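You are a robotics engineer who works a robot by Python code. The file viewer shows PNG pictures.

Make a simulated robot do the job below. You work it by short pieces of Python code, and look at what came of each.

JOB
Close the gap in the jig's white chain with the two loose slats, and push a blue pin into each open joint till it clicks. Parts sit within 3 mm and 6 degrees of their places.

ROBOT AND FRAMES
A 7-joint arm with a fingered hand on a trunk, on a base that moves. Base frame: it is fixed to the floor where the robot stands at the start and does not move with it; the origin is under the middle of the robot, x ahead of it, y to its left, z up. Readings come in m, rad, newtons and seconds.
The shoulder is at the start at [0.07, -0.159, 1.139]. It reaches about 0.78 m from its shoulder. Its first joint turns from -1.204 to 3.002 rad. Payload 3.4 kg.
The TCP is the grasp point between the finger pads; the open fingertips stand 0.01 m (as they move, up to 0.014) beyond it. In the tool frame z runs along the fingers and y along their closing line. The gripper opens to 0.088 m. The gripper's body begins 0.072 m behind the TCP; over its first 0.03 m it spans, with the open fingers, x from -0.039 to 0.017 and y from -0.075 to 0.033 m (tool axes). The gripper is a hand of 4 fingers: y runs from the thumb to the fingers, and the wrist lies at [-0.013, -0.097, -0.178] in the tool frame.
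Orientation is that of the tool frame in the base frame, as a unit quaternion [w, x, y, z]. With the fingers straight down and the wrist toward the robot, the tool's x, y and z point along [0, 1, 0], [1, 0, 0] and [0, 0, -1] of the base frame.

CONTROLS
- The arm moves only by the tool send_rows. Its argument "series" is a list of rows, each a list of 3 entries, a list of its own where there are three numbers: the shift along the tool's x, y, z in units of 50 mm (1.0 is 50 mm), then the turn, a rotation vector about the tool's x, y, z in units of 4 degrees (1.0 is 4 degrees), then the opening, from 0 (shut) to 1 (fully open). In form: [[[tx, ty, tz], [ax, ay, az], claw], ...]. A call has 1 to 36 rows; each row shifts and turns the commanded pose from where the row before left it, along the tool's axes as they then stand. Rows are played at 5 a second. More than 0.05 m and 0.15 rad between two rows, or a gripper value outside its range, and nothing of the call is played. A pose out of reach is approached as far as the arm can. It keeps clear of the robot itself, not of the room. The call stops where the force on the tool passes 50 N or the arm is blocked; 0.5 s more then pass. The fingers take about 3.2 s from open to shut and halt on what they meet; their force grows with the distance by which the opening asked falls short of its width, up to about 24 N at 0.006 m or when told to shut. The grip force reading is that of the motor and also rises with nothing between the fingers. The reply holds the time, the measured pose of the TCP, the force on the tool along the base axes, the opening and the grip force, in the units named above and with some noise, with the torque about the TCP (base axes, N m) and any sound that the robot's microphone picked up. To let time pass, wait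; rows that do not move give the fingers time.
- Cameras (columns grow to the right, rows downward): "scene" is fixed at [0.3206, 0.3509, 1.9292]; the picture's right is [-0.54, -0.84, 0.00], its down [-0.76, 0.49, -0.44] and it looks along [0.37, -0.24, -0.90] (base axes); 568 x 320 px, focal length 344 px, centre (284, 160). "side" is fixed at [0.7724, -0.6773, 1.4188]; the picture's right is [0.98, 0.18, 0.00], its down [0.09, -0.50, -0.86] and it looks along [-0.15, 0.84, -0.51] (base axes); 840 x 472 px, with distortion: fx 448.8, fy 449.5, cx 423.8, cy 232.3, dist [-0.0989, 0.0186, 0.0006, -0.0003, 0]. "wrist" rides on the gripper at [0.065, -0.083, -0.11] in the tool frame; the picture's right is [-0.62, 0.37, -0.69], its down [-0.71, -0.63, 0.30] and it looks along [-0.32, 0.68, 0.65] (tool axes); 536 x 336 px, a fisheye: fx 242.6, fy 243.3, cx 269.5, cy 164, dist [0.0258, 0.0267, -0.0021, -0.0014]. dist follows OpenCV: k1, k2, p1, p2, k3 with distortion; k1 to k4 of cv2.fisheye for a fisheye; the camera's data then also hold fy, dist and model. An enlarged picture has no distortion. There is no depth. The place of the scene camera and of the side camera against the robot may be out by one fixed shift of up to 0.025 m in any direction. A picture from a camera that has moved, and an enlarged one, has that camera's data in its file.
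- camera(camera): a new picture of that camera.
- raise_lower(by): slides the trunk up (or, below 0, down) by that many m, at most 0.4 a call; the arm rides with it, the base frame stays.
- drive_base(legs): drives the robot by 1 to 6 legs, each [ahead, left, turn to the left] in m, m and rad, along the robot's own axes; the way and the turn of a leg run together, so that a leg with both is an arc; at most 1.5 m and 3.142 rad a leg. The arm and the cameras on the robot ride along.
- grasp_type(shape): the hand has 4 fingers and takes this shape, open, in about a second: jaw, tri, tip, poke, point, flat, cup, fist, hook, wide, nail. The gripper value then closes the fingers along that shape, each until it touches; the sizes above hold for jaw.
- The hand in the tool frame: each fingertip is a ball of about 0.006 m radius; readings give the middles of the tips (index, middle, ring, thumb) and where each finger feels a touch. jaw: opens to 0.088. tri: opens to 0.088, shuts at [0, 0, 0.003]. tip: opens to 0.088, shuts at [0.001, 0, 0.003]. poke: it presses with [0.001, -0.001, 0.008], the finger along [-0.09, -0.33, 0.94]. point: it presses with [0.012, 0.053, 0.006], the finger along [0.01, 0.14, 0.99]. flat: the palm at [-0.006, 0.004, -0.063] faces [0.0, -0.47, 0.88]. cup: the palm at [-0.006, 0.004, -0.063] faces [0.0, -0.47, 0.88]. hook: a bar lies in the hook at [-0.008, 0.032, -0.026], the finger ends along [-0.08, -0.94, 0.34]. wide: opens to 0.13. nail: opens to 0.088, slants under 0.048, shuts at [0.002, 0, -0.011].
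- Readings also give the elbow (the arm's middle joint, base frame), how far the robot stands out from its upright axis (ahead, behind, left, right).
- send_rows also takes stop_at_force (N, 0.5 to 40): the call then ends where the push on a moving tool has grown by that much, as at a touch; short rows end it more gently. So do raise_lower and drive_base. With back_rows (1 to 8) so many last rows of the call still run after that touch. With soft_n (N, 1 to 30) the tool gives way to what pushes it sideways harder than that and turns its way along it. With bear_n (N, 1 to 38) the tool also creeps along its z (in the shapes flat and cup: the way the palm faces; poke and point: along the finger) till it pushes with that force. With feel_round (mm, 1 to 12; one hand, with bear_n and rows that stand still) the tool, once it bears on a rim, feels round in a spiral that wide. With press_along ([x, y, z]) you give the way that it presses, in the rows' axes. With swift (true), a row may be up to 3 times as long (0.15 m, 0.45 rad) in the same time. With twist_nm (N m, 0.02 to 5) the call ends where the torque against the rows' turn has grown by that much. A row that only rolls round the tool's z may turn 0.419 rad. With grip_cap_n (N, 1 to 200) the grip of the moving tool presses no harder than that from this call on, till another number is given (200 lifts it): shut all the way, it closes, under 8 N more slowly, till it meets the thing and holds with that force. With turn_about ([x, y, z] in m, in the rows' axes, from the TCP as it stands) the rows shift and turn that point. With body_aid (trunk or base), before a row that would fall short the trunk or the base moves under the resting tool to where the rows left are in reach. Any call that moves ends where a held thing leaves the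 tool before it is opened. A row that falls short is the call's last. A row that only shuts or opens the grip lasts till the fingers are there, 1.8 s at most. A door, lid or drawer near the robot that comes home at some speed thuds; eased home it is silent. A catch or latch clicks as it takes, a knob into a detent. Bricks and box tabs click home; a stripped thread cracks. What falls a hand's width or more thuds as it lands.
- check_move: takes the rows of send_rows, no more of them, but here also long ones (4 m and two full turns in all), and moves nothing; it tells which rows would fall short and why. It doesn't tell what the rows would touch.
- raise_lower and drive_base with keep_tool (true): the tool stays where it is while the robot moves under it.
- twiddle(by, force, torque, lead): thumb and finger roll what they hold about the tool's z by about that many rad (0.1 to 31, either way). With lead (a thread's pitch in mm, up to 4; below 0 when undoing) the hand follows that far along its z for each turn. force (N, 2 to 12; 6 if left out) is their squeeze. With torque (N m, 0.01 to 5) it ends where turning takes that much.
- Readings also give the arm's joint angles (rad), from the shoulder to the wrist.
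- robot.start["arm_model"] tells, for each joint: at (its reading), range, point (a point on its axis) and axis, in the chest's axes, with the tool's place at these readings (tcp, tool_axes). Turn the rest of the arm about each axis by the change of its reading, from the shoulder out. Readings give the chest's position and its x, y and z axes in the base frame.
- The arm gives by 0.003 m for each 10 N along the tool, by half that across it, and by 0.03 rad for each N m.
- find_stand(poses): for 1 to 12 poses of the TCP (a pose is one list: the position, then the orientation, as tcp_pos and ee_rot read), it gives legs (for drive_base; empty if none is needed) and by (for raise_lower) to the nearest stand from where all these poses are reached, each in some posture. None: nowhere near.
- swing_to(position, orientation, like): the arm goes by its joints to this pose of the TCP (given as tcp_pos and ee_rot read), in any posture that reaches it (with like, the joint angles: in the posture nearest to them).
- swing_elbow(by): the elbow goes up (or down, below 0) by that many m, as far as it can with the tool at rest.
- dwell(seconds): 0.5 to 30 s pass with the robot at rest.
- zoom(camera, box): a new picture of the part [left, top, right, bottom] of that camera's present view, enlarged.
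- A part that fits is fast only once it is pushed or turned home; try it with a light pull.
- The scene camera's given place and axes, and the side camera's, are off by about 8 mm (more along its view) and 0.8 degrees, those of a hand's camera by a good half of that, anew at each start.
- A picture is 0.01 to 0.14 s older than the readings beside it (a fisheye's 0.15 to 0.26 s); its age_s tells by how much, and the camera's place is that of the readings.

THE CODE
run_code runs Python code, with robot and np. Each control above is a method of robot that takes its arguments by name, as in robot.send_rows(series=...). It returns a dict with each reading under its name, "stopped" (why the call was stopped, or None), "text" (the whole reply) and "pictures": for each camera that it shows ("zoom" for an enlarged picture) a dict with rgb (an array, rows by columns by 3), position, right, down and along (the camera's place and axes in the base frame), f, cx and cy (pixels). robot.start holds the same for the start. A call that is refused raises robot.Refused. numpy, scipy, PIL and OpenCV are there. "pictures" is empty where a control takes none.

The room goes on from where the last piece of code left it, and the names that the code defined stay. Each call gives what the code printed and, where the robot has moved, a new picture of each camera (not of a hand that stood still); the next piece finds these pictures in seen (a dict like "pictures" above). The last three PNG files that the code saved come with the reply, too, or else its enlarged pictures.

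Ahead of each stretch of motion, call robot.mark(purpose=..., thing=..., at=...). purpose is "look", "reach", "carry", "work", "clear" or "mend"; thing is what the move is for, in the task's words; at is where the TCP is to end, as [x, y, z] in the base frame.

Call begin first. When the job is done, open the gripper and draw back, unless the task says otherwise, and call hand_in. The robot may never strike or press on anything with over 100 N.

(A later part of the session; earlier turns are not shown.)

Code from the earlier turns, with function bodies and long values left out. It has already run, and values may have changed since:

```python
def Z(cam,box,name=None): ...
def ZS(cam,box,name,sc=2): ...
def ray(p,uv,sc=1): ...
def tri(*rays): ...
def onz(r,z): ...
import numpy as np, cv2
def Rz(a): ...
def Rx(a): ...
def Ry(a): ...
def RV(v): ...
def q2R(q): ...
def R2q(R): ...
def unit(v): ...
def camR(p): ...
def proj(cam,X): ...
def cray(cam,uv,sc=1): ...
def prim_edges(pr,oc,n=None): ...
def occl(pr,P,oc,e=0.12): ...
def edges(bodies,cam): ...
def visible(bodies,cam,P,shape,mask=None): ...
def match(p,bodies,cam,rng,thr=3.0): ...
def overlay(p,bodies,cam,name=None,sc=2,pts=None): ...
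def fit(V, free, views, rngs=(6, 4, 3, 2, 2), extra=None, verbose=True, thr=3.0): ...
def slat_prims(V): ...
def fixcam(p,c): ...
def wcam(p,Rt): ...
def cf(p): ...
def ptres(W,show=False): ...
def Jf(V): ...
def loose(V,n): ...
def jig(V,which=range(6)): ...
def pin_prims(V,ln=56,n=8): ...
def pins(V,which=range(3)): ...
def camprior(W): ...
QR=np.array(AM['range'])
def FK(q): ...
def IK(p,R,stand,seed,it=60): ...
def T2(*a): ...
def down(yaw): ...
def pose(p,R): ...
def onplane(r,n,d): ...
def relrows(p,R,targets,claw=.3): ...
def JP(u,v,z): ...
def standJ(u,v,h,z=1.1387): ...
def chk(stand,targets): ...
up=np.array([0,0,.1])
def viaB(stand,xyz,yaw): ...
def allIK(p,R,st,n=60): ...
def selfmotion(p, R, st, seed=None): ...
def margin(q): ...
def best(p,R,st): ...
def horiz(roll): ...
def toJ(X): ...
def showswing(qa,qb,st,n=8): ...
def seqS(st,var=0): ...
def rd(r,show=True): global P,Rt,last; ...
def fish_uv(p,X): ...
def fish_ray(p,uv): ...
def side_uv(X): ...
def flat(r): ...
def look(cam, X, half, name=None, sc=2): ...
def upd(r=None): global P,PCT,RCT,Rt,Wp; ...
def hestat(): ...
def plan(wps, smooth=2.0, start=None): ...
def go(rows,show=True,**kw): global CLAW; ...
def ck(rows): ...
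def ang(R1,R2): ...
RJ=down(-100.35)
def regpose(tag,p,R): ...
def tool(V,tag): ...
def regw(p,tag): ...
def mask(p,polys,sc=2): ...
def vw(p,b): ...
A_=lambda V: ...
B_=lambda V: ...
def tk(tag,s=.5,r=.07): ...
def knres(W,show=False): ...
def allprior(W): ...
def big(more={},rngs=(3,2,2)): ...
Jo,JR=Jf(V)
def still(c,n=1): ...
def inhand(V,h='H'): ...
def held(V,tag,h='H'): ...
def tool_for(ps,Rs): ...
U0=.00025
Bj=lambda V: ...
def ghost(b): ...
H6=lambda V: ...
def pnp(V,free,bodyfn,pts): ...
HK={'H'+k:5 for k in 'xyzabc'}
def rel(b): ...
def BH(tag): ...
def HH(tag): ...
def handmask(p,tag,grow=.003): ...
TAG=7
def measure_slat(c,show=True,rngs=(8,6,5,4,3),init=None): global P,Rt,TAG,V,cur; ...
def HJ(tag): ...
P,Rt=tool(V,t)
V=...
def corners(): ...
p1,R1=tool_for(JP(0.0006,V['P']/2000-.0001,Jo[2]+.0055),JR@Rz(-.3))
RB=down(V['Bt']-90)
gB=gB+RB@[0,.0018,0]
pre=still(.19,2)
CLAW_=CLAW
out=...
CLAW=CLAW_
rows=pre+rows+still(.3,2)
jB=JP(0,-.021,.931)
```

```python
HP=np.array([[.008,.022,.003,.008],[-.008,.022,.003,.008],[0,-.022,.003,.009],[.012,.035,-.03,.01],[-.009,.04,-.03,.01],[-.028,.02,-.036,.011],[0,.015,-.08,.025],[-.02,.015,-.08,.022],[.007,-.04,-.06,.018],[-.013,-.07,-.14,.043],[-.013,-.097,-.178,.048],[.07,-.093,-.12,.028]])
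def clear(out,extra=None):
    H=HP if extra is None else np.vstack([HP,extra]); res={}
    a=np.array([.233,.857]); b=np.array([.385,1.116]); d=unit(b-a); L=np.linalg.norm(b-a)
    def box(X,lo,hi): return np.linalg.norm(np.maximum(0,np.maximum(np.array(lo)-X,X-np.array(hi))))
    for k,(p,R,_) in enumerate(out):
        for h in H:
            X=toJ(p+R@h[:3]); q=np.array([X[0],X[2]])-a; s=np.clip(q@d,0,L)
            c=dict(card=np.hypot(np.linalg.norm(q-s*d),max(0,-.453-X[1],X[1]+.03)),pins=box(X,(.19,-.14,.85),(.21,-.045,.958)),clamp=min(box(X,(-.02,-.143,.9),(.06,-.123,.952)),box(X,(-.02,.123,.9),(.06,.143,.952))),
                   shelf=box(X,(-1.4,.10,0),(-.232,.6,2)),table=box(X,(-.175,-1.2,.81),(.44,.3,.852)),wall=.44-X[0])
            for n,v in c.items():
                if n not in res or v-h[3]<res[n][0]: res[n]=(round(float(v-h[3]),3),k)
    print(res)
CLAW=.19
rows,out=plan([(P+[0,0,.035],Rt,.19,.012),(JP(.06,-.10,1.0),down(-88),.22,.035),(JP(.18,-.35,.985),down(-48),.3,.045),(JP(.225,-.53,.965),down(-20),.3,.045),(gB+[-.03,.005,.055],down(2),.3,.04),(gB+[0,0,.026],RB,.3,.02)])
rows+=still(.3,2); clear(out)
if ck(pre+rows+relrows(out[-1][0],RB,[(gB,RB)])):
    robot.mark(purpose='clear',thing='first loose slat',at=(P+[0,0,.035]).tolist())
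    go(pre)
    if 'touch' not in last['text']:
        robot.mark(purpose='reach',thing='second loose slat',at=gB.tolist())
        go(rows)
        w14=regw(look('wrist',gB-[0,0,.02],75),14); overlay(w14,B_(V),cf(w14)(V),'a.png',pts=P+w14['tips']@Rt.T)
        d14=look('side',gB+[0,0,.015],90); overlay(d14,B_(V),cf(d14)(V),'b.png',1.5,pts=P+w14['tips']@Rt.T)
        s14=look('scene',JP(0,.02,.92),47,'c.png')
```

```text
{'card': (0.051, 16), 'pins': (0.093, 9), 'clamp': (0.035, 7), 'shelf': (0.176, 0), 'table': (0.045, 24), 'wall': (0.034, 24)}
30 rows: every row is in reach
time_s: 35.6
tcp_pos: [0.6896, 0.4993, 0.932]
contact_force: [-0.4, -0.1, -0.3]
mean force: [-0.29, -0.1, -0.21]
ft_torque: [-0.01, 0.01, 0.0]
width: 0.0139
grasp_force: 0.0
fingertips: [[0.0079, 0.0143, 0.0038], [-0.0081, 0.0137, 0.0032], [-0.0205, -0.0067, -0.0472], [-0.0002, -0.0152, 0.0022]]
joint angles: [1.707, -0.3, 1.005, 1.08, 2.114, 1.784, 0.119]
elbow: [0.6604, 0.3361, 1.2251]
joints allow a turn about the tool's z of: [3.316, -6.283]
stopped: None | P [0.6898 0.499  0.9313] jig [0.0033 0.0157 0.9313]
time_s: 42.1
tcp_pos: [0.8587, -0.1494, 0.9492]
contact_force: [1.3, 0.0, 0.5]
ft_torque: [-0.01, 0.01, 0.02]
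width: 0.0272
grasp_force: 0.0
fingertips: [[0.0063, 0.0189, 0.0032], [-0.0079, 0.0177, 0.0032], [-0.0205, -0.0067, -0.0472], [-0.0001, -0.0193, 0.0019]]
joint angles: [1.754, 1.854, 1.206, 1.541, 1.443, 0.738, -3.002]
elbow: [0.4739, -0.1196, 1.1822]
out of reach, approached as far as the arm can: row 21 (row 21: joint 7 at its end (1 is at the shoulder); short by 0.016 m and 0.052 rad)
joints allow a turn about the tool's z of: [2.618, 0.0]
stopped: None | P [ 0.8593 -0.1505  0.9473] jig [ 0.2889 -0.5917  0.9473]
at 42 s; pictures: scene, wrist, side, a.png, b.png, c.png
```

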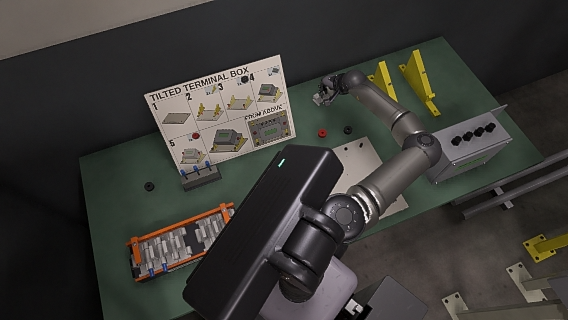

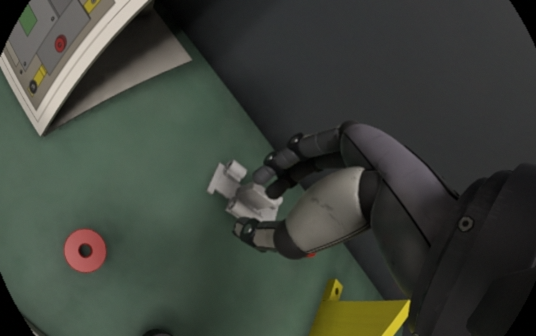

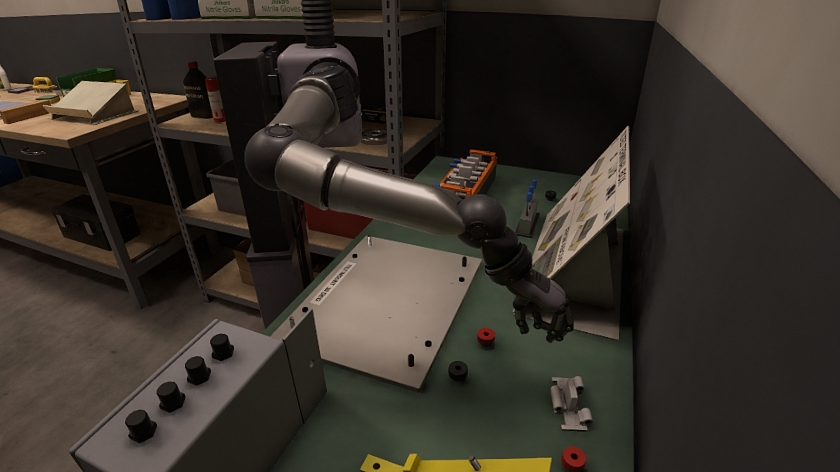

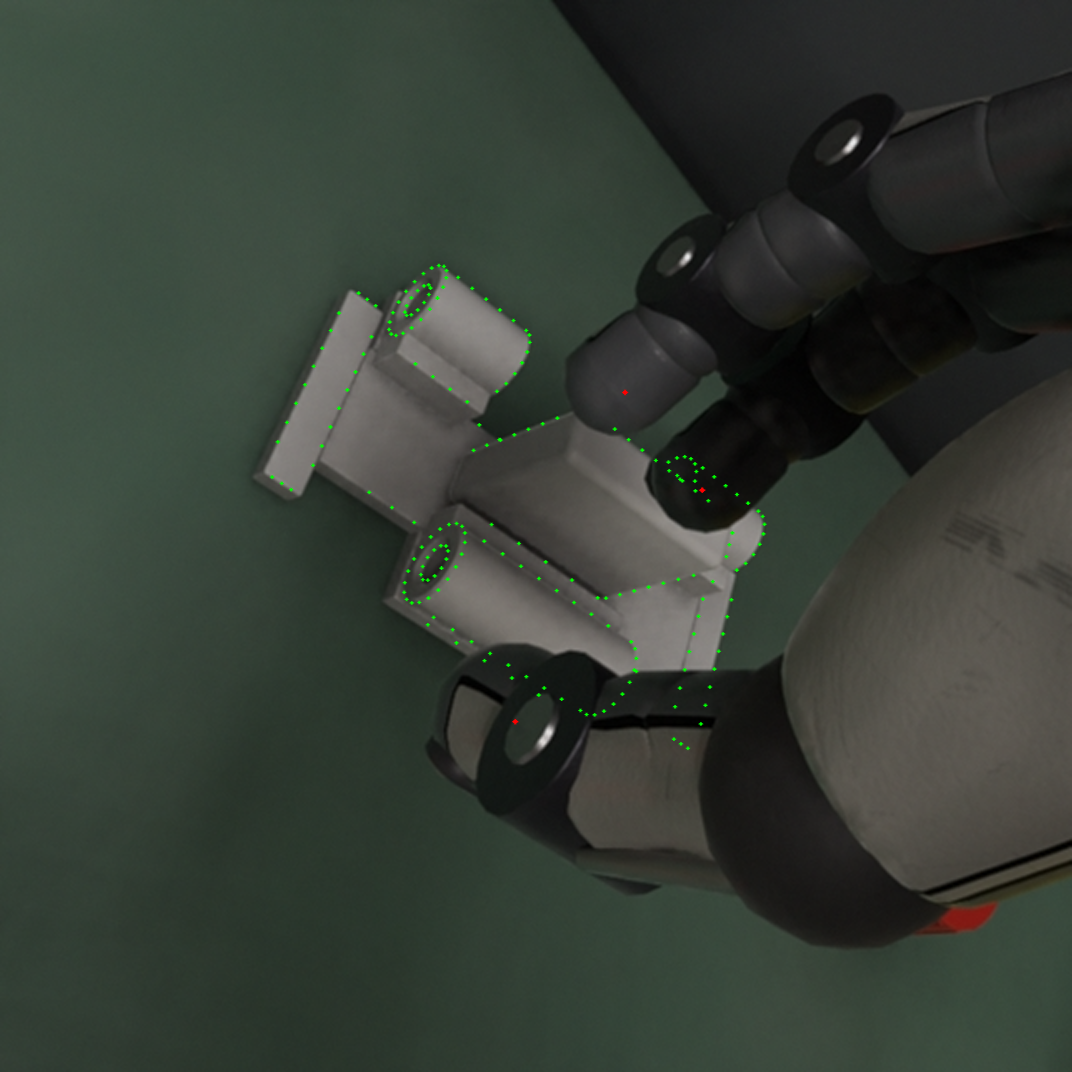

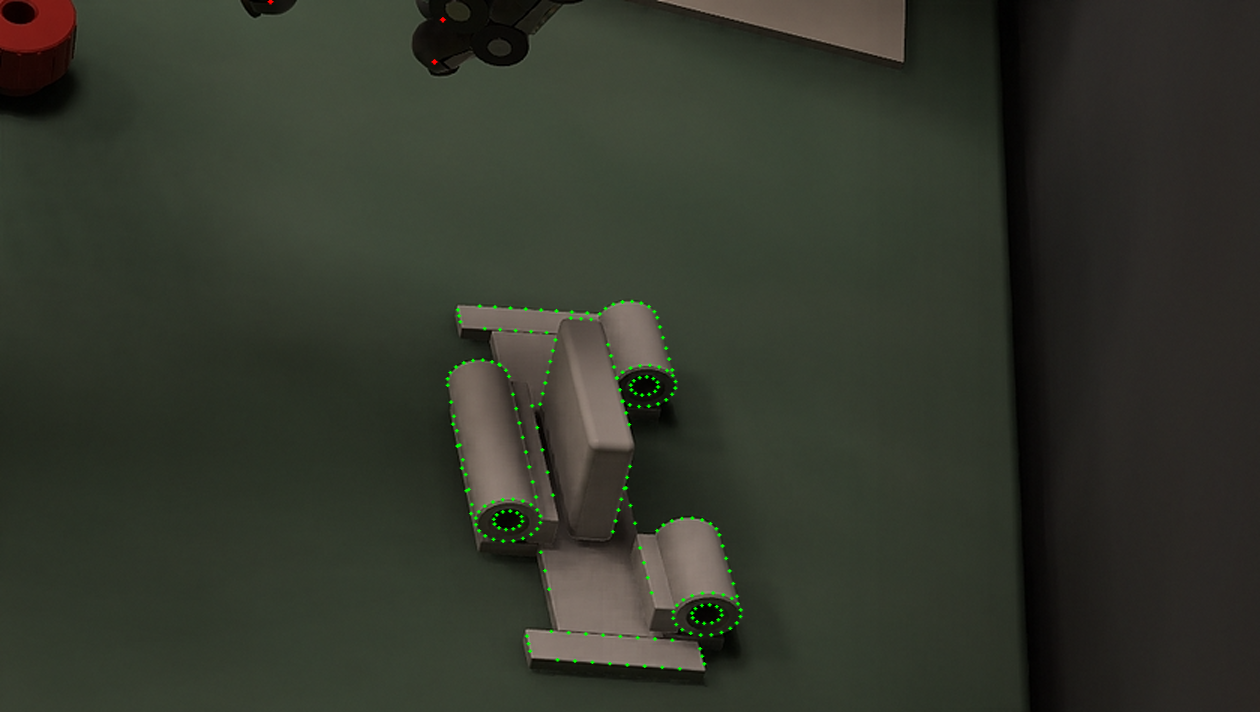

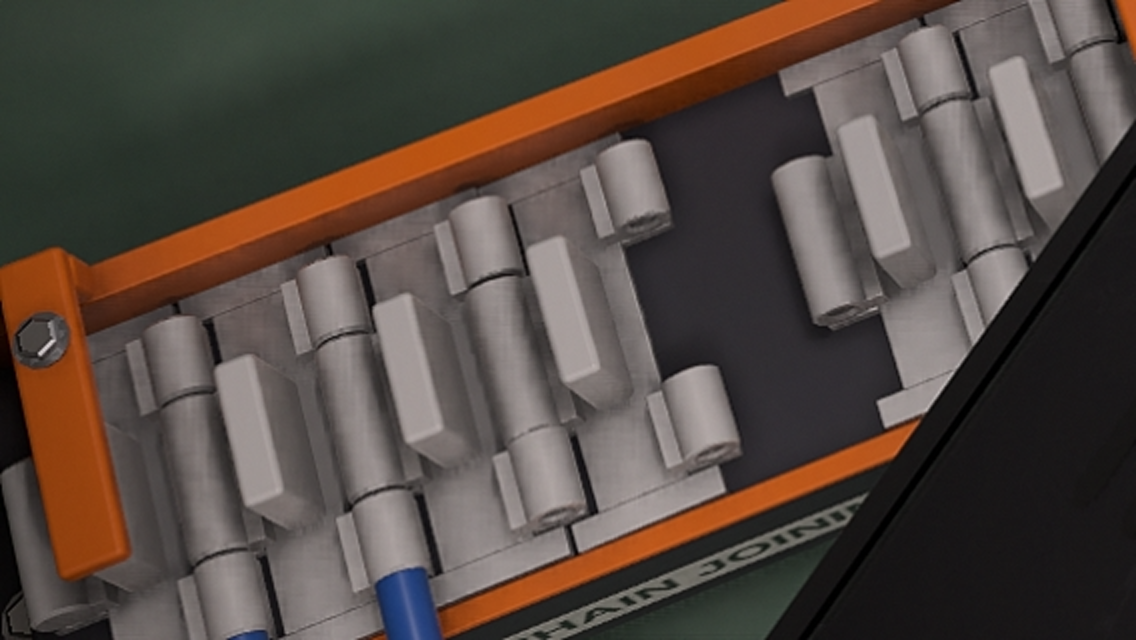

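```python
def curstand():
    c=last['chest position']; a=last['chest axes'][0]; return (c[0],c[1],np.degrees(np.arctan2(a[1],a[0])),c[2])
def swingpath(qa,qb,st,n=20):
    Rb=Rz(st[2]); c=np.array([st[0],st[1],st[3]]); o=[]
    for s in np.linspace(0,1,n+1):
        p,R,pts,_=FK(qa+(qb-qa)*s); o.append((Rb@p+c,Rb@R,0))
    return o
st=curstand(); qn=np.array(last['joint angles'])
c=cf(d14)(V); print('table back',toJ(onplane(cray(c,(1015,350),1.5),[0,0,1],.851)))
for nm,(p,R) in dict(B=(gB+[0,0,.04],RB),mid=(gB+[-.03,.02,.055],RB),here=(P,down(0))).items():
  for seed in ([1.7,1.8,1.2,1.1,-1.2,-.75,-.4],[1.1,1.6,1.4,1.1,-.7,-.65,-.7],[2.4,1.9,.9,1.1,-1.6,-1.,-.4],[1.7,1.8,1.2,1.1,1.9,.75,2.7]):
    q,e,pts=IK(p,R,st,seed); print(nm,q.round(2),round(e,4),'elbow',toJ(pts[3]).round(2)); clear(swingpath(qn,q,st))
q,e,pts=IK(gB+[0,0,.04],RB,st,[1.7,1.8,1.2,1.1,-1.2,-.75,-.4]); showswing(qn,q,st)
```

```text
table back [ 0.4497 -0.5448  0.851 ]
B [ 1.68  1.47  0.99  0.89 -0.82 -0.67 -0.71] 0.0 elbow [-0.   -0.59  1.19]
{'card': (0.101, 10), 'pins': (0.379, 0), 'clamp': (0.398, 0), 'shelf': (0.731, 0), 'table': (0.059, 20), 'wall': (-0.006, 12)}
B [ 1.21  1.48  1.55  0.89 -0.95 -0.7  -0.67] 0.0 elbow [-0.01 -0.59  1.18]
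{'card': (0.109, 11), 'pins': (0.379, 0), 'clamp': (0.398, 0), 'shelf': (0.731, 0), 'table': (0.059, 20), 'wall': (-0.012, 12)}
B [ 2.12  1.39  0.35  0.89 -0.51 -0.61 -0.84] 0.0001 elbow [ 0.01 -0.58  1.21]
{'card': (0.081, 9), 'pins': (0.378, 1), 'clamp': (0.398, 0), 'shelf': (0.731, 0), 'table': (0.059, 20), 'wall': (-0.001, 13)}
B [1.68 1.47 0.99 0.89 2.33 0.67 2.43] 0.0 elbow [-0.   -0.59  1.19]
{'card': (0.096, 4), 'pins': (0.378, 1), 'clamp': (0.398, 0), 'shelf': (0.731, 0), 'table': (0.048, 16), 'wall': (0.034, 20)}
mid [ 1.69  1.67  1.17  1.21 -1.21 -0.69 -0.44] 0.0 elbow [-0.05 -0.62  1.19]
{'card': (0.098, 16), 'pins': (0.379, 0), 'clamp': (0.398, 0), 'shelf': (0.731, 0), 'table': (0.074, 20), 'wall': (0.013, 11)}
mid [ 1.21  1.66  1.57  1.21 -1.12 -0.65 -0.46] 0.0 elbow [-0.05 -0.62  1.2 ]
{'card': (0.104, 16), 'pins': (0.379, 0), 'clamp': (0.398, 0), 'shelf': (0.731, 0), 'table': (0.074, 20), 'wall': (0.013, 11)}
mid [ 2.48  1.78  0.6   1.21 -1.47 -0.84 -0.39] 0.0001 elbow [-0.06 -0.62  1.15]
{'card': (0.082, 15), 'pins': (0.379, 0), 'clamp': (0.398, 0), 'shelf': (0.731, 0), 'table': (0.074, 20), 'wall': (0.011, 10)}
mid [1.7  1.67 1.16 1.21 1.93 0.69 2.71] 0.0 elbow [-0.05 -0.62  1.19]
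{'card': (0.095, 4), 'pins': (0.378, 1), 'clamp': (0.398, 0), 'shelf': (0.731, 0), 'table': (0.068, 17), 'wall': (0.067, 10)}
here [ 1.59  1.83  1.31  1.5  -1.52 -0.68 -0.06] 0.0 elbow [-0.09 -0.63  1.19]
{'card': (0.062, 15), 'pins': (0.379, 0), 'clamp': (0.398, 0), 'shelf': (0.729, 17), 'table': (0.083, 20), 'wall': (0.032, 9)}
here [ 1.11  1.82  1.65  1.5  -1.37 -0.57 -0.09] 0.0001 elbow [-0.08 -0.63  1.22]
{'card': (0.076, 16), 'pins': (0.379, 0), 'clamp': (0.398, 0), 'shelf': (0.731, 0), 'table': (0.083, 20), 'wall': (0.036, 10)}
here [ 2.31  1.95  0.88  1.5  -1.77 -0.92 -0.09] 0.0 elbow [-0.1  -0.63  1.13]
{'card': (0.048, 15), 'pins': (0.379, 0), 'clamp': (0.398, 0), 'shelf': (0.727, 16), 'table': (0.083, 20), 'wall': (0.029, 8)}
here [0.53 1.86 2.05 1.5  2.03 0.43 2.95] 0.0001 elbow [-0.07 -0.62  1.26]
{'card': (0.1, 4), 'pins': (0.379, 0), 'clamp': (0.398, 0), 'shelf': (0.731, 0), 'table': (0.081, 18), 'wall': (0.092, 10)}
  tcp [ 0.288 -0.593  0.949] z [ 0.  0. -1.] wrist [ 0.19 -0.61  1.13] elbow [-0.1  -0.64  1.18]
  tcp [ 0.331 -0.63   0.963] z [ 0.18 -0.09 -0.98] wrist [ 0.2  -0.62  1.12] elbow [-0.08 -0.63  1.19]
  tcp [ 0.369 -0.649  0.984] z [ 0.36 -0.14 -0.92] wrist [ 0.21 -0.63  1.11] elbow [-0.07 -0.63  1.19]
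  tcp [ 0.397 -0.649  1.003] z [ 0.5  -0.13 -0.86] wrist [ 0.22 -0.63  1.11] elbow [-0.06 -0.62  1.19]
  tcp [ 0.413 -0.635  1.012] z [ 0.57 -0.07 -0.82] wrist [ 0.23 -0.64  1.1 ] elbow [-0.05 -0.62  1.19]
  tcp [ 0.417 -0.616  1.004] z [ 0.55  0.02 -0.83] wrist [ 0.24 -0.65  1.1 ] elbow [-0.04 -0.61  1.19]
  tcp [ 0.408 -0.602  0.982] z [ 0.44  0.08 -0.9 ] wrist [ 0.25 -0.65  1.1 ] elbow [-0.02 -0.6   1.19]
  tcp [ 0.386 -0.603  0.951] z [ 0.24  0.07 -0.97] wrist [ 0.26 -0.66  1.1 ] elbow [-0.01 -0.6   1.19]
  tcp [ 0.355 -0.622  0.923] z [ 0. -0. -1.] wrist [ 0.27 -0.66  1.1 ] elbow [-0.   -0.59  1.19]
at 42 s; pictures: none, as the robot has not moved
```

```python
QRs=QR.copy(); QR[6]=[-6,6]
for tilt in (-40,-30,-20,0,20,30,40):
    R=RB@Ry(tilt); o=selfmotion(gB,R,st,[1.7,1.5,1.1,.9,1.6,.7,-3.2]); o=[a for a in o if a[0][5]>0]
    q,e,pts=IK(gB,R,st,qn)
    b=max(o,key=lambda a:a[0][6]) if o else (np.zeros(7),np.zeros((7,3)))
    bj=best(JP(0,-.021,.97),RJ@Ry(tilt),st)
    print(tilt,'z',(JR.T@R[:,2]).round(2),'near',q.round(2),'max j7',b[0].round(2),toJ(b[1][3]).round(2),'J',None if bj is None else round(margin(bj[0]),2))
QR[:]=QRs
for tilt in (-30,-20,20,30):
    R=RB@Ry(tilt); print(tilt,end=' '); ck(relrows(P,Rt,[(gB+[-.02,.0,.05],R),(gB,R),(gB+up*.5,R),(JP(.225,-.53,.975),down(-20)@Ry(tilt)),(JP(.17,-.35,1.02),down(-55)@Ry(tilt)),(jB+up*.6,RJ@Ry(tilt)),(jB,RJ@Ry(tilt))]))
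```

```text
-40 z [ 0.18 -0.62 -0.77] near [ 1.56  1.49  0.98  1.35  0.47  0.58 -2.41] max j7 [ 1.52  0.26 -1.01  1.35 -0.48  0.59  0.61] [ 0.1  -0.33  1.18] J 0.12
-30 z [ 0.14 -0.48 -0.87] near [ 1.59  1.51  0.98  1.28  0.84  0.46 -2.69] max j7 [ 1.95  0.68 -0.58  1.28 -0.81  0.35  0.22] [ 0.09 -0.44  1.26] J 0.22
-20 z [ 0.09 -0.33 -0.94] near [ 1.64  1.5   0.95  1.17  1.41  0.39 -3.14] max j7 [ 2.21  1.39  0.2   1.17  1.57  0.26 -3.11] [ 0.   -0.58  1.21] J 0.26
0 z [ 0.  0. -1.] near [ 1.56  1.37  0.87  0.79  2.69  0.59 -4.07] max j7 [ 0.44  1.34  2.52  0.79  1.95  0.75 -3.83] [-0.01 -0.58  1.14] J 0.26
20 z [-0.09  0.33 -0.94] near [ 0.79  1.28  2.06  0.48  2.47  1.03 -4.02] max j7 [0. 0. 0. 0. 0. 0. 0.] [-0.58 -0.6   0.  ] J 0.18
30 z [-0.14  0.48 -0.87] near [ 0.58  1.2   2.52  0.48  2.13  1.26 -3.9 ] max j7 [0. 0. 0. 0. 0. 0. 0.] [-0.58 -0.6   0.  ] J 0.14
40 z [-0.18  0.62 -0.77] near [ 0.49  1.22  2.52  0.53  2.27  1.31 -3.82] max j7 [0. 0. 0. 0. 0. 0. 0.] [-0.58 -0.6   0.  ] J 0.06
-30 7 rows: every row is in reach
-20 7 rows: would fall short: row 1, 2, 3 (row 1: joint 7 at its end (1 is at the shoulder); short by 0.03 m and 0.192 rad; another posture of the arm reaches the last pose; with body_aid the robot looks for a place from which the rows are in reach)
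20 7 rows: would fall short: row 1, 2, 3, 4, 5, 6 (row 1: joint 7 at its end (1 is at the shoulder); short by 0.06 m and 0.401 rad; another posture of the arm reaches the last pose; with body_aid the robot looks for a place from which the rows are in reach)
30 7 rows: would fall short: row 1, 2, 3, 4, 5, 6, 7 (row 1: joint 7 at its end (1 is at the shoulder); short by 0.059 m and 0.541 rad; another posture of the arm reaches the last pose; with body_aid the robot looks for a place from which the rows are in reach)
at 42 s; pictures: scene, wrist, side
```

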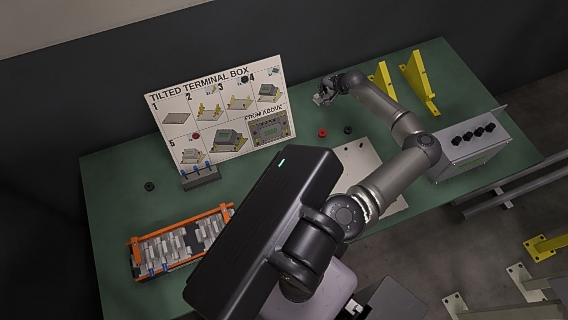

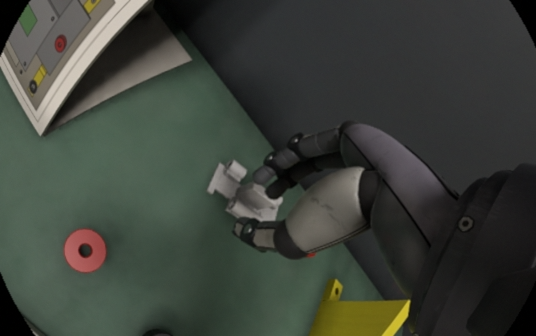

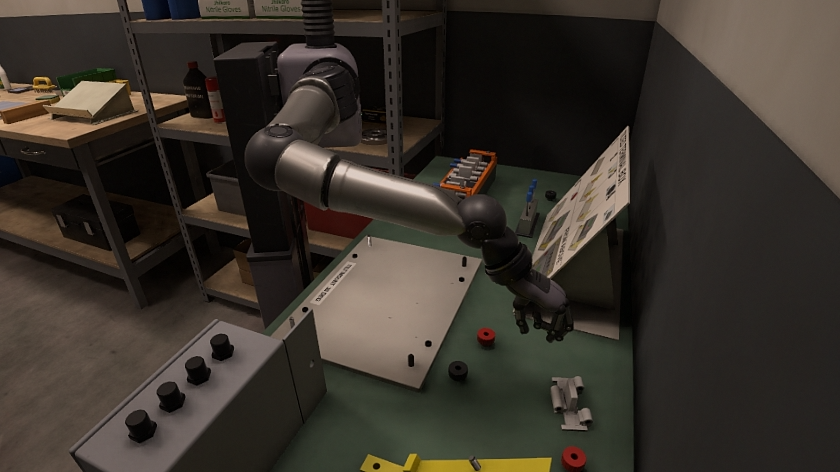

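```python
handmask(w14,14,.001); V=fit(V,tk(14,2,.1),[vw(w14,B_)],rngs=(5,4,3,2)); P,Rt=tool(V,14); CLAW=.3
RBt=RB@Ry(-30); gB=loose(V,'B')[0]+[0,0,.0285]-RBt@[0,-.0018,.0035]
rows,out=plan([(gB+[-.006,.004,.03],RBt,.3,.02,.1),(gB+[0,0,.018],RBt,.28,.01),(gB,RBt,.24,.007)]); rows+=still(.24,2); clear(out)
robot.mark(purpose='reach',thing='second loose slat',at=gB.tolist())
if ck(rows):
    go(rows); print('err',(P-out[-1][0])*1000,ang(Rt,out[-1][1]))
    w15=regw(look('wrist',P+Rt@[0.015,0,.025],85),15); handmask(w15,15,.001)
    for k in 'xyz': V['T15_'+k]=V['T14_'+k]
    V=fit(V,tk(15,2,.1),[vw(w15,B_)],rngs=(10,8,6,5,4,3,2)); P,Rt=tool(V,15); print('err',RB.T@(P-gB)*1000,ang(Rt,RBt))
    overlay(w15,B_(V),cf(w15)(V),'a.png',pts=P+w15['tips']@Rt.T)
    d15=look('side',gB+[0,0,.0],80); overlay(d15,B_(V),cf(d15)(V),'b.png',1.5,pts=P+w15['tips']@Rt.T)
```

```text
n/med [(99, 0.42)]
T14_x=0.04(0.37), T14_y=0.27(0.30), T14_z=0.33(0.55), T14_a=0.01(0.10), T14_b=-0.02(0.10), T14_c=-0.01(0.09)
{'card': (0.063, 11), 'pins': (0.36, 5), 'clamp': (0.388, 4), 'shelf': (0.731, 0), 'table': (0.016, 11), 'wall': (0.039, 11)}
14 rows: every row is in reach
time_s: 44.9
tcp_pos: [0.921, -0.1923, 0.8835]
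contact_force: [0.2, 0.1, 0.4]
mean force: [-0.3, 0.34, 0.5]
ft_torque: [-0.01, -0.02, -0.01]
width: 0.0228
grasp_force: 0.1
fingertips: [[0.0065, 0.016, 0.003], [-0.0083, 0.0164, 0.0034], [-0.0205, -0.0067, -0.0472], [0.0001, -0.0166, 0.0015]]
joint angles: [1.59, 1.506, 0.993, 1.279, 0.838, 0.463, -2.686]
elbow: [0.564, -0.0983, 1.1891]
joints allow a turn about the tool's z of: [2.094, 0.0]
stopped: None | P [ 0.9215 -0.1918  0.8837] jig [ 0.3576 -0.621   0.8837]
err [ 2.7911 -0.6777  1.0749] [-0.2443 -0.0515 -0.2167]
n/med [(134, 0.39)]
T15_x=1.20(0.12), T15_y=1.20(0.12), T15_z=-0.04(0.12), T15_a=0.02(0.07), T15_b=-0.00(0.09), T15_c=-0.02(0.08)
err [ 0.1406  4.0241 -1.0364] [-0.2227 -0.0562 -0.2366]
at 45 s; pictures: scene, wrist, side, a.png, b.png
```

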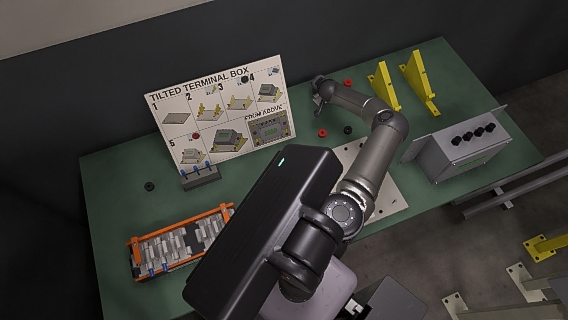

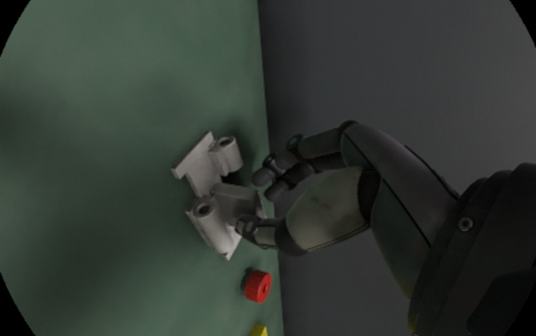

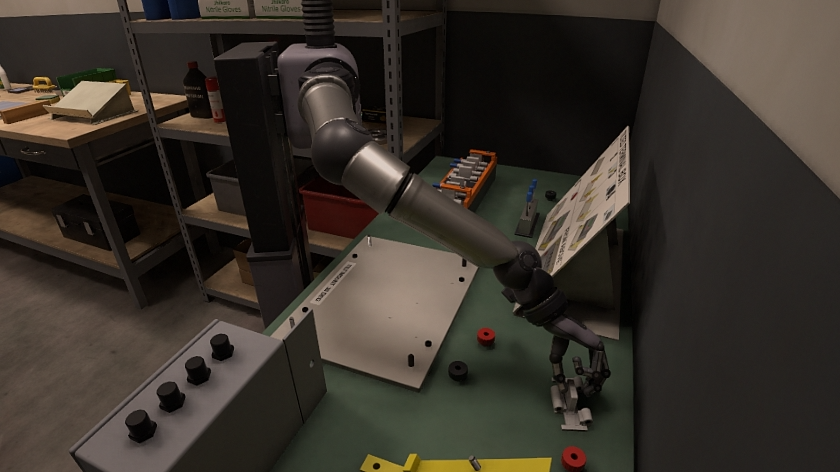

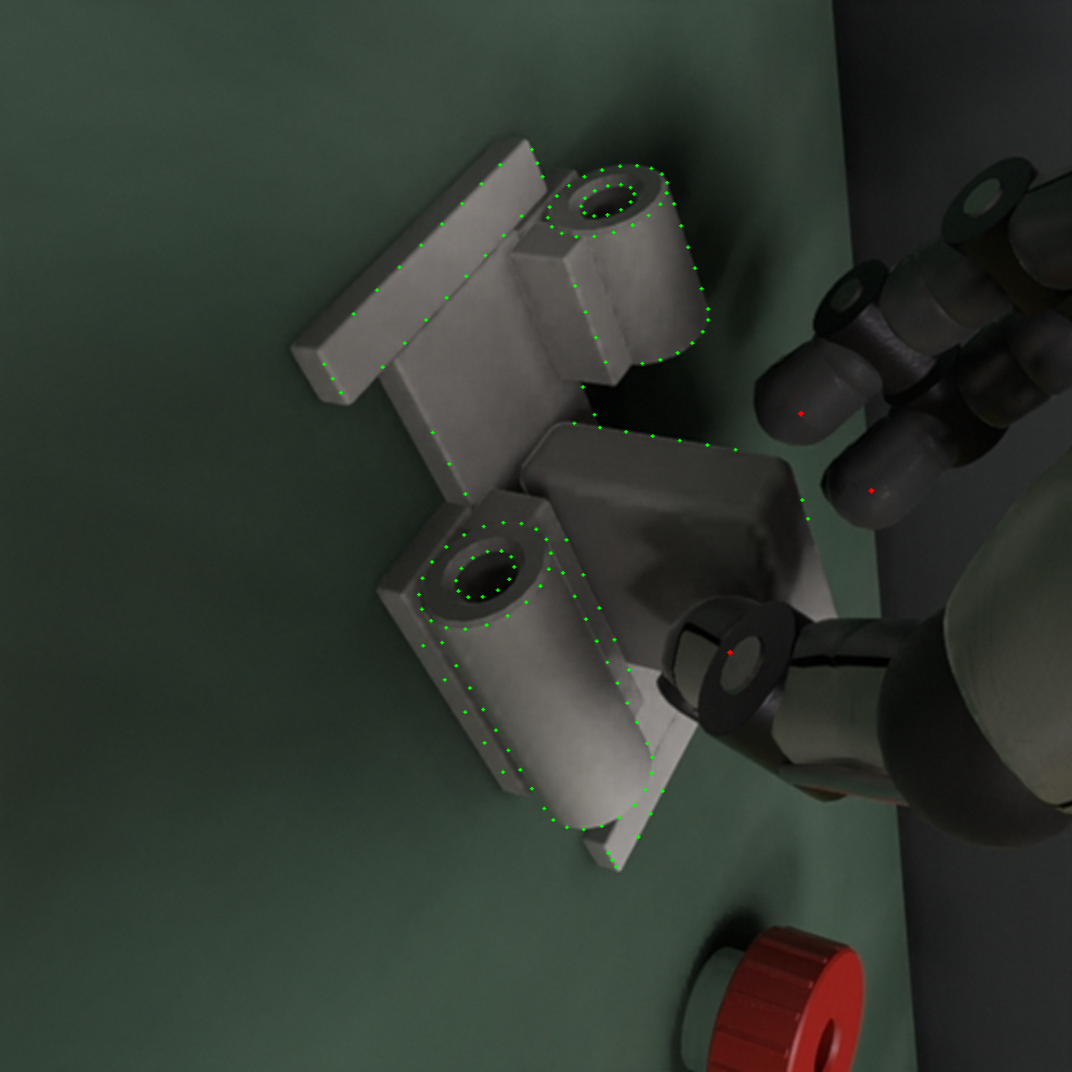

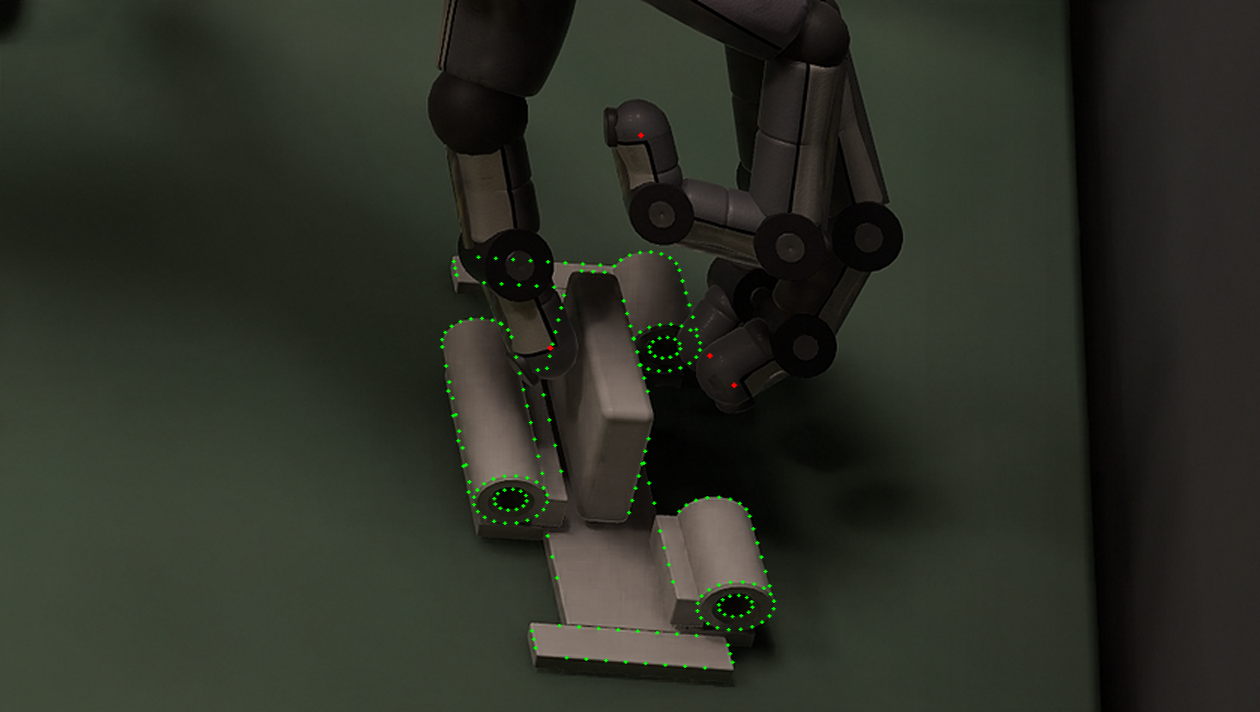

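```python
rows,out=plan([(gB+RB@[0,.0005,0],RBt,.2,.002)],smooth=1.); rows+=still(0,3)
go(rows,grip_cap_n=9)
w16=regw(look('wrist',P+Rt@[0.015,0,.025],85),16); d16=look('side',gB,80)
for k in 'xyz': V['T16_'+k]=V['T15_'+k]
handmask(w16,16,.001); handmask(d16,16,.001)
R_SH=RBt.T@Rz(V['Bt'])
o,R=tool(V,16); e=R.T@(loose(V,'B')[0]-o)*1000; V.update(Hx=e[0],Hy=e[1],Hz=e[2],Ha=0,Hb=0,Hc=0)
Hh=lambda V:[held(V,16)]
V=fit(V,HK,[vw(w16,Hh),vw(d16,Hh)],rngs=(12,10,8,8,6,4,3,2),thr=2)
overlay(w16,Hh(V),cf(w16)(V),'a.png'); overlay(d16,Hh(V),cf(d16)(V),'b.png',1.5);
```

```text
time_s: 47.8
tcp_pos: [0.9177, -0.192, 0.8817]
contact_force: [0.2, 0.6, 0.1]
mean force: [-0.19, 0.23, -0.02]
ft_torque: [-0.02, -0.02, 0.01]
width: 0.0048
grasp_force: 9.4
fingertips: [[0.0071, 0.0036, 0.0025], [-0.0076, 0.0046, 0.0029], [-0.0209, -0.006, -0.0521], [-0.0001, -0.0138, 0.002]]
touch: [[0.0068, -0.0002, 0.003], [-0.0069, 0.0, 0.0032], -, [-0.0007, -0.0096, 0.0029]]
joint angles: [1.59, 1.518, 0.991, 1.288, 0.834, 0.454, -2.693]
elbow: [0.559, -0.0977, 1.1921]
joints allow a turn about the tool's z of: [2.094, 0.0]
stopped: None | P [ 0.9188 -0.1928  0.8827] jig [ 0.3551 -0.6224  0.8827]
n/med [(138, 0.47), (151, 0.26)]
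Hx=15.57(0.05), Hy=-6.09(0.04), Hz=27.22(0.04), Ha=1.57(0.10), Hb=0.26(0.09), Hc=2.31(0.09)
at 48 s; pictures: scene, wrist, side, a.png, b.png
```

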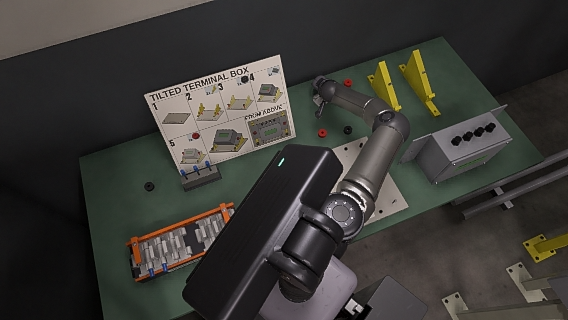

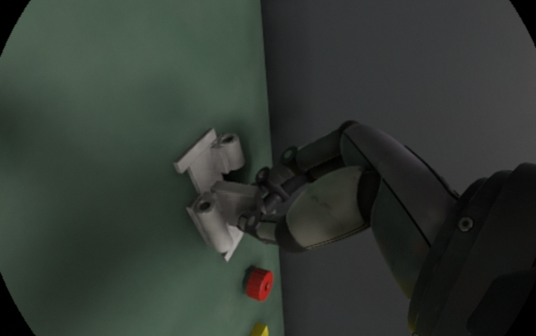

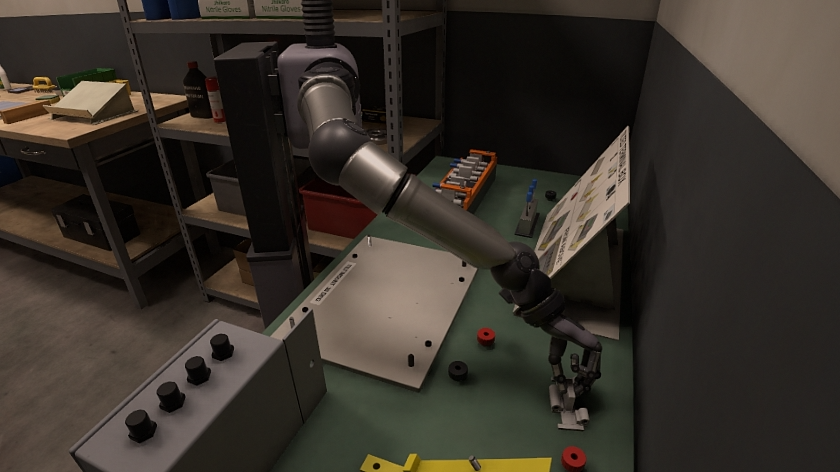

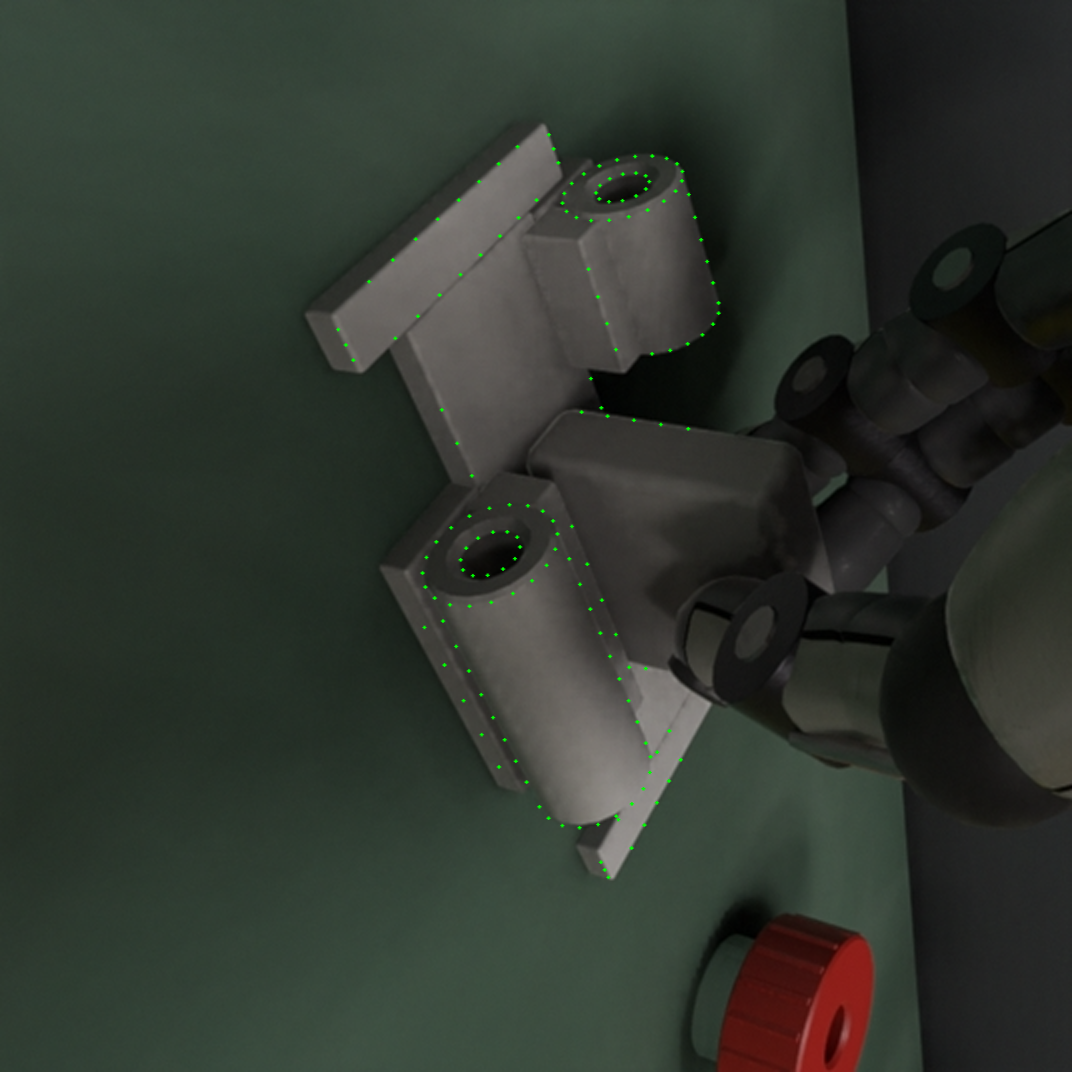

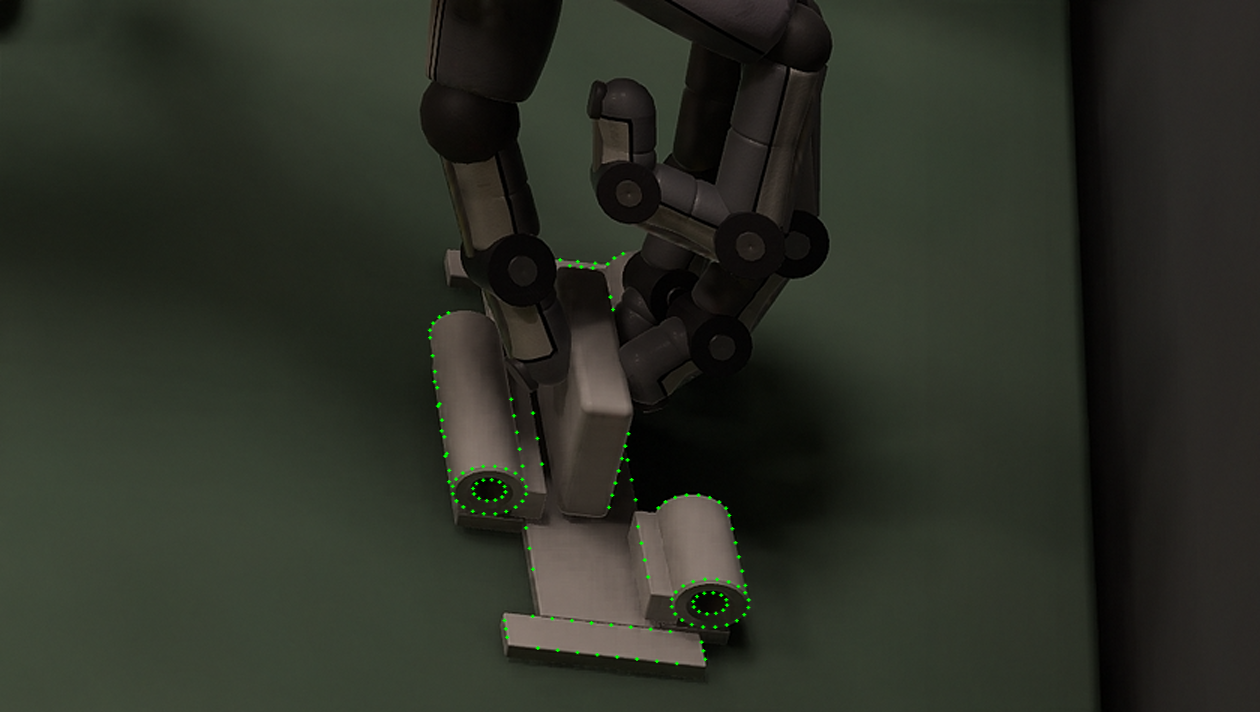

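```python
SL=[-3.5,-2.5,-1.5,1.5,2.5,3.5,.5,-.5]; INJ=[0,1,2,3,4,5,6]; PINNED=[1,2,4,5]
V.update(S6x=0,S6y=19.6-19.05,S6t=.8,S7x=0,S7y=0,S7t=0)
def jig(V,which=None):
    o,R=Jf(V); pr=slat_prims(V); B=[]
    for i in (INJ if which is None else which):
        ex=[('c',-V['hx']-V['hl']+V.get(f'E{i}',0),-V['hx']+V.get(f'E{i}',0),-V['P']/2,V['h'],V['hr'],(6,16,16))] if i in PINNED else []
        if i in(0,5): ex=ex+[('b',(-20,-8,V['fh']),(58,8,V['fh']+8),(0,0,0))]
        B.append((o+R@np.array([V[f'S{i}x'],SL[i]*V['P']+V[f'S{i}y'],0])/1000,R@Rz(V[f'S{i}t']),pr+ex))
    jl=V['jl']
    B.append((o,R,[('b',(-V['rf1'],-jl,0),(-V['rf0'],jl,V['rfh']),(0,50,0)),('b',(V['rb0'],-jl,0),(V['rb1'],jl,V['rbh']),(0,50,0)),('b',(-V['rf1'],-jl,V['tz']-V['Jz']),(V['rb1'],jl,0),(8,20,5))]))
    return B
mask(s14,[[(740,640),(1136,100),(1136,640)]])
V=fit(V,{f'S{i}{k}':1 for i in(2,3,6) for k in 'xyt'},[vw(s14,jig)],rngs=(4,3,2,2))
P,Rt=tool(V,16); T_=Ry(-30)
ph,Rh=tool_for(JP(U0,-V['P']/2000,Jo[2]+.032),JR)
rows,out=plan([(P+[0,0,.035],Rt,0,.015),(JP(.235,-.585,.975),down(-22)@T_,0,.035),(JP(.16,-.47,1.01),down(-50)@T_,0,.04),(JP(.12,-.30,1.03),down(-72)@T_,0,.042),(JP(.05,-.13,1.025),down(-90)@T_,0,.042),(ph+[0,0,.035],Rh,0,.035),(ph,Rh,0,.012)])
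rows+=still(0,2)
ph_,Rs_=inhand(V); SX=np.array([list(ph_+Rs_@np.array(x)/1000)+[.002] for x in[(48,20,0),(48,-20,0),(-48,20,0),(-48,-20,0),(0,26,0),(30,-26,0),(-30,-26,0)]])
clear(out,SX); ck(rows+relrows(ph,Rh,[(ph-[0,0,.033],Rh)]))
```

```text
n/med [(1139, 0.26)]
S2x=0.17(0.08), S2y=-0.25(0.06), S2t=-0.10(0.13), S3x=0.12(0.07), S3y=-0.10(0.06), S3t=0.08(0.11), S6x=0.12(0.06), S6y=0.56(0.05), S6t=0.98(0.10)
{'card': (0.065, 9), 'pins': (0.084, 18), 'clamp': (0.032, 21), 'shelf': (0.207, 24), 'table': (0.001, 0), 'wall': (0.038, 1)}
31 rows: every row is in reach
at 48 s; pictures: scene, wrist, side
```

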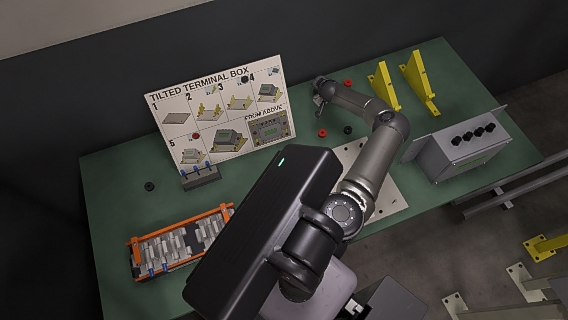

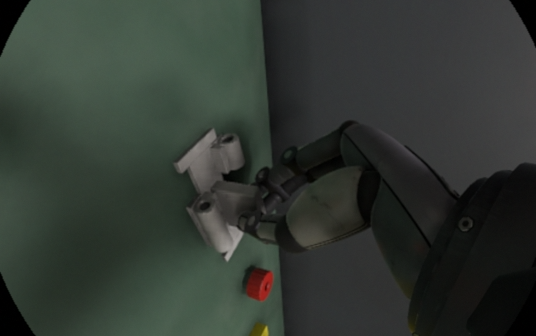

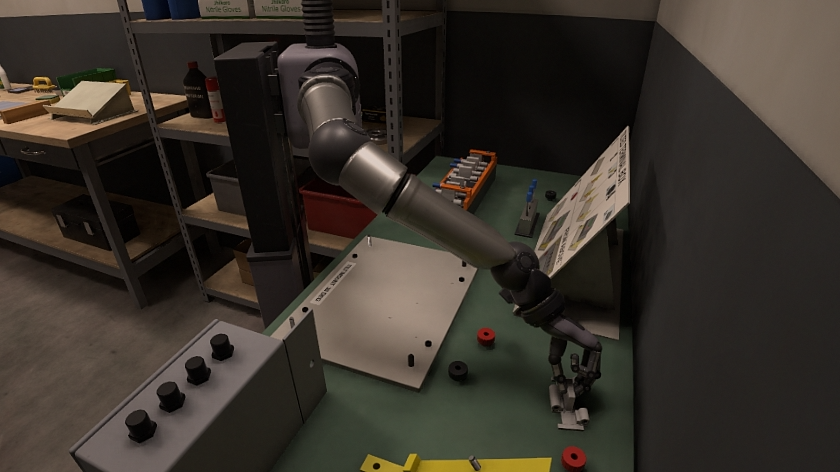

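```python
ph,Rh=tool_for(JP(U0,-V['P']/2000,Jo[2]+.037),JR)
rows,out=plan([(P+[0,0,.035],Rt,0,.015),(JP(.235,-.585,.975),down(-22)@T_,0,.035),(JP(.16,-.47,1.01),down(-50)@T_,0,.04),(JP(.12,-.30,1.03),down(-72)@T_,0,.042),(JP(.05,-.13,1.025),down(-90)@T_,0,.042),(ph+[0,0,.03],Rh,0,.035),(ph,Rh,0,.012)])
rows+=still(0,2)
robot.mark(purpose='carry',thing='second loose slat',at=(ph-[0,0,.037]).tolist())
def measure_slat(c,show=True,rngs=(8,6,5,4,3),init=None):
    global TAG,V,P,Rt,cur
    TAG+=1; t=TAG
    w=regw(look('wrist',P+Rt@[0.018,0,.03],100),t); d=look('side',c,68); s=look('scene',JP(0,.02,.92),47)
    if init is None: init=[V[f'T{t-1}_{k}'] for k in 'xyz']
    for k,x in zip('xyz',init): V[f'T{t}_{k}']=float(x)
    handmask(w,t,.0005); handmask(d,t,.001); handmask(s,t,.001); s['mask']|=s14['mask']; cur=(w,d,s)
    vs=[vw(w,BH(t)),vw(s,HJ(t)),vw(d,HJ(t))]
    V=fit(V,tk(t,3,.2),[vw(w,lambda V:jig(V)+[ghost(held(V,t))])],rngs=rngs,thr=1.5,verbose=False)
    V=fit(V,HK,[vw(w,HJ(t))]+vs[1:],rngs=(8,8,6,5,4),thr=1.5,verbose=False)
    V=fit(V,{**HK,**tk(t,3,.2)},vs,rngs=(4,3,2,2),thr=1.5)
    print('slat in jig frame',*rel(held(V,t))); P,Rt=tool(V,t); corners()
    if show:
        for (p,c_,b),n in zip(vs,'abc'): overlay(p,b(V),c_(V),n+'.png',1.5 if n=='c' else 2)
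TAG=16
if ck(rows):
    go(rows); print('err',(P-out[-1][0])*1000,ang(Rt,out[-1][1]))
    if np.linalg.norm(P-ph)<.01: measure_slat(JP(0,-.02,.93),rngs=(12,10,8,8,6,4,3),init=(0,2,0.3))
```

```text
29 rows: every row is in reach
time_s: 56.5
tcp_pos: [0.6779, 0.4588, 0.9724]
contact_force: [0.5, 0.4, -0.4]
mean force: [-0.1, 0.03, -0.46]
ft_torque: [0.03, -0.02, 0.03]
width: 0.004
grasp_force: 9.0
fingertips: [[0.0062, 0.0039, 0.0028], [-0.0076, 0.0046, 0.0029], [-0.0207, -0.0046, -0.0549], [-0.0052, -0.0145, 0.0022]]
touch: [[0.007, -0.0002, 0.0039], [-0.0079, 0.0009, 0.0041], -, [-0.005, -0.0106, 0.0025]]
joint angles: [1.866, -0.162, 0.834, 1.159, 2.58, 1.784, -0.361]
elbow: [0.6769, 0.2962, 1.2657]
joints allow a turn about the tool's z of: [3.491, -2.967]
stopped: None | P [0.677  0.4581 0.9722] jig [-0.0018 -0.0268  0.9722]
err [-2.906  -1.3072  2.9979] [ 0.1198  0.2045 -0.2985]
n/med [(539, 0.48), (110, 0.68), (102, 0.85)]
Hx=15.08(0.07), Hy=-3.75(0.10), Hz=29.57(0.10), Ha=0.56(0.21), Hb=0.28(0.12), Hc=2.13(0.14), T17_x=-0.70(0.07), T17_y=3.14(0.04), T17_z=0.29(0.07), T17_a=-0.10(0.04), T17_b=-0.22(0.06), T17_c=0.03(0.04)
slat in jig frame [ -5.1  -20.31  38.51] [-0.76 -0.05  0.4 ]
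[(42.8, -1.8, 38.3), (43.0, -38.2, 38.8), (-53.2, -2.4, 38.2), (-53.0, -38.8, 38.7)]
at 56 s; pictures: scene, wrist, side, a.png, b.png, c.png
```

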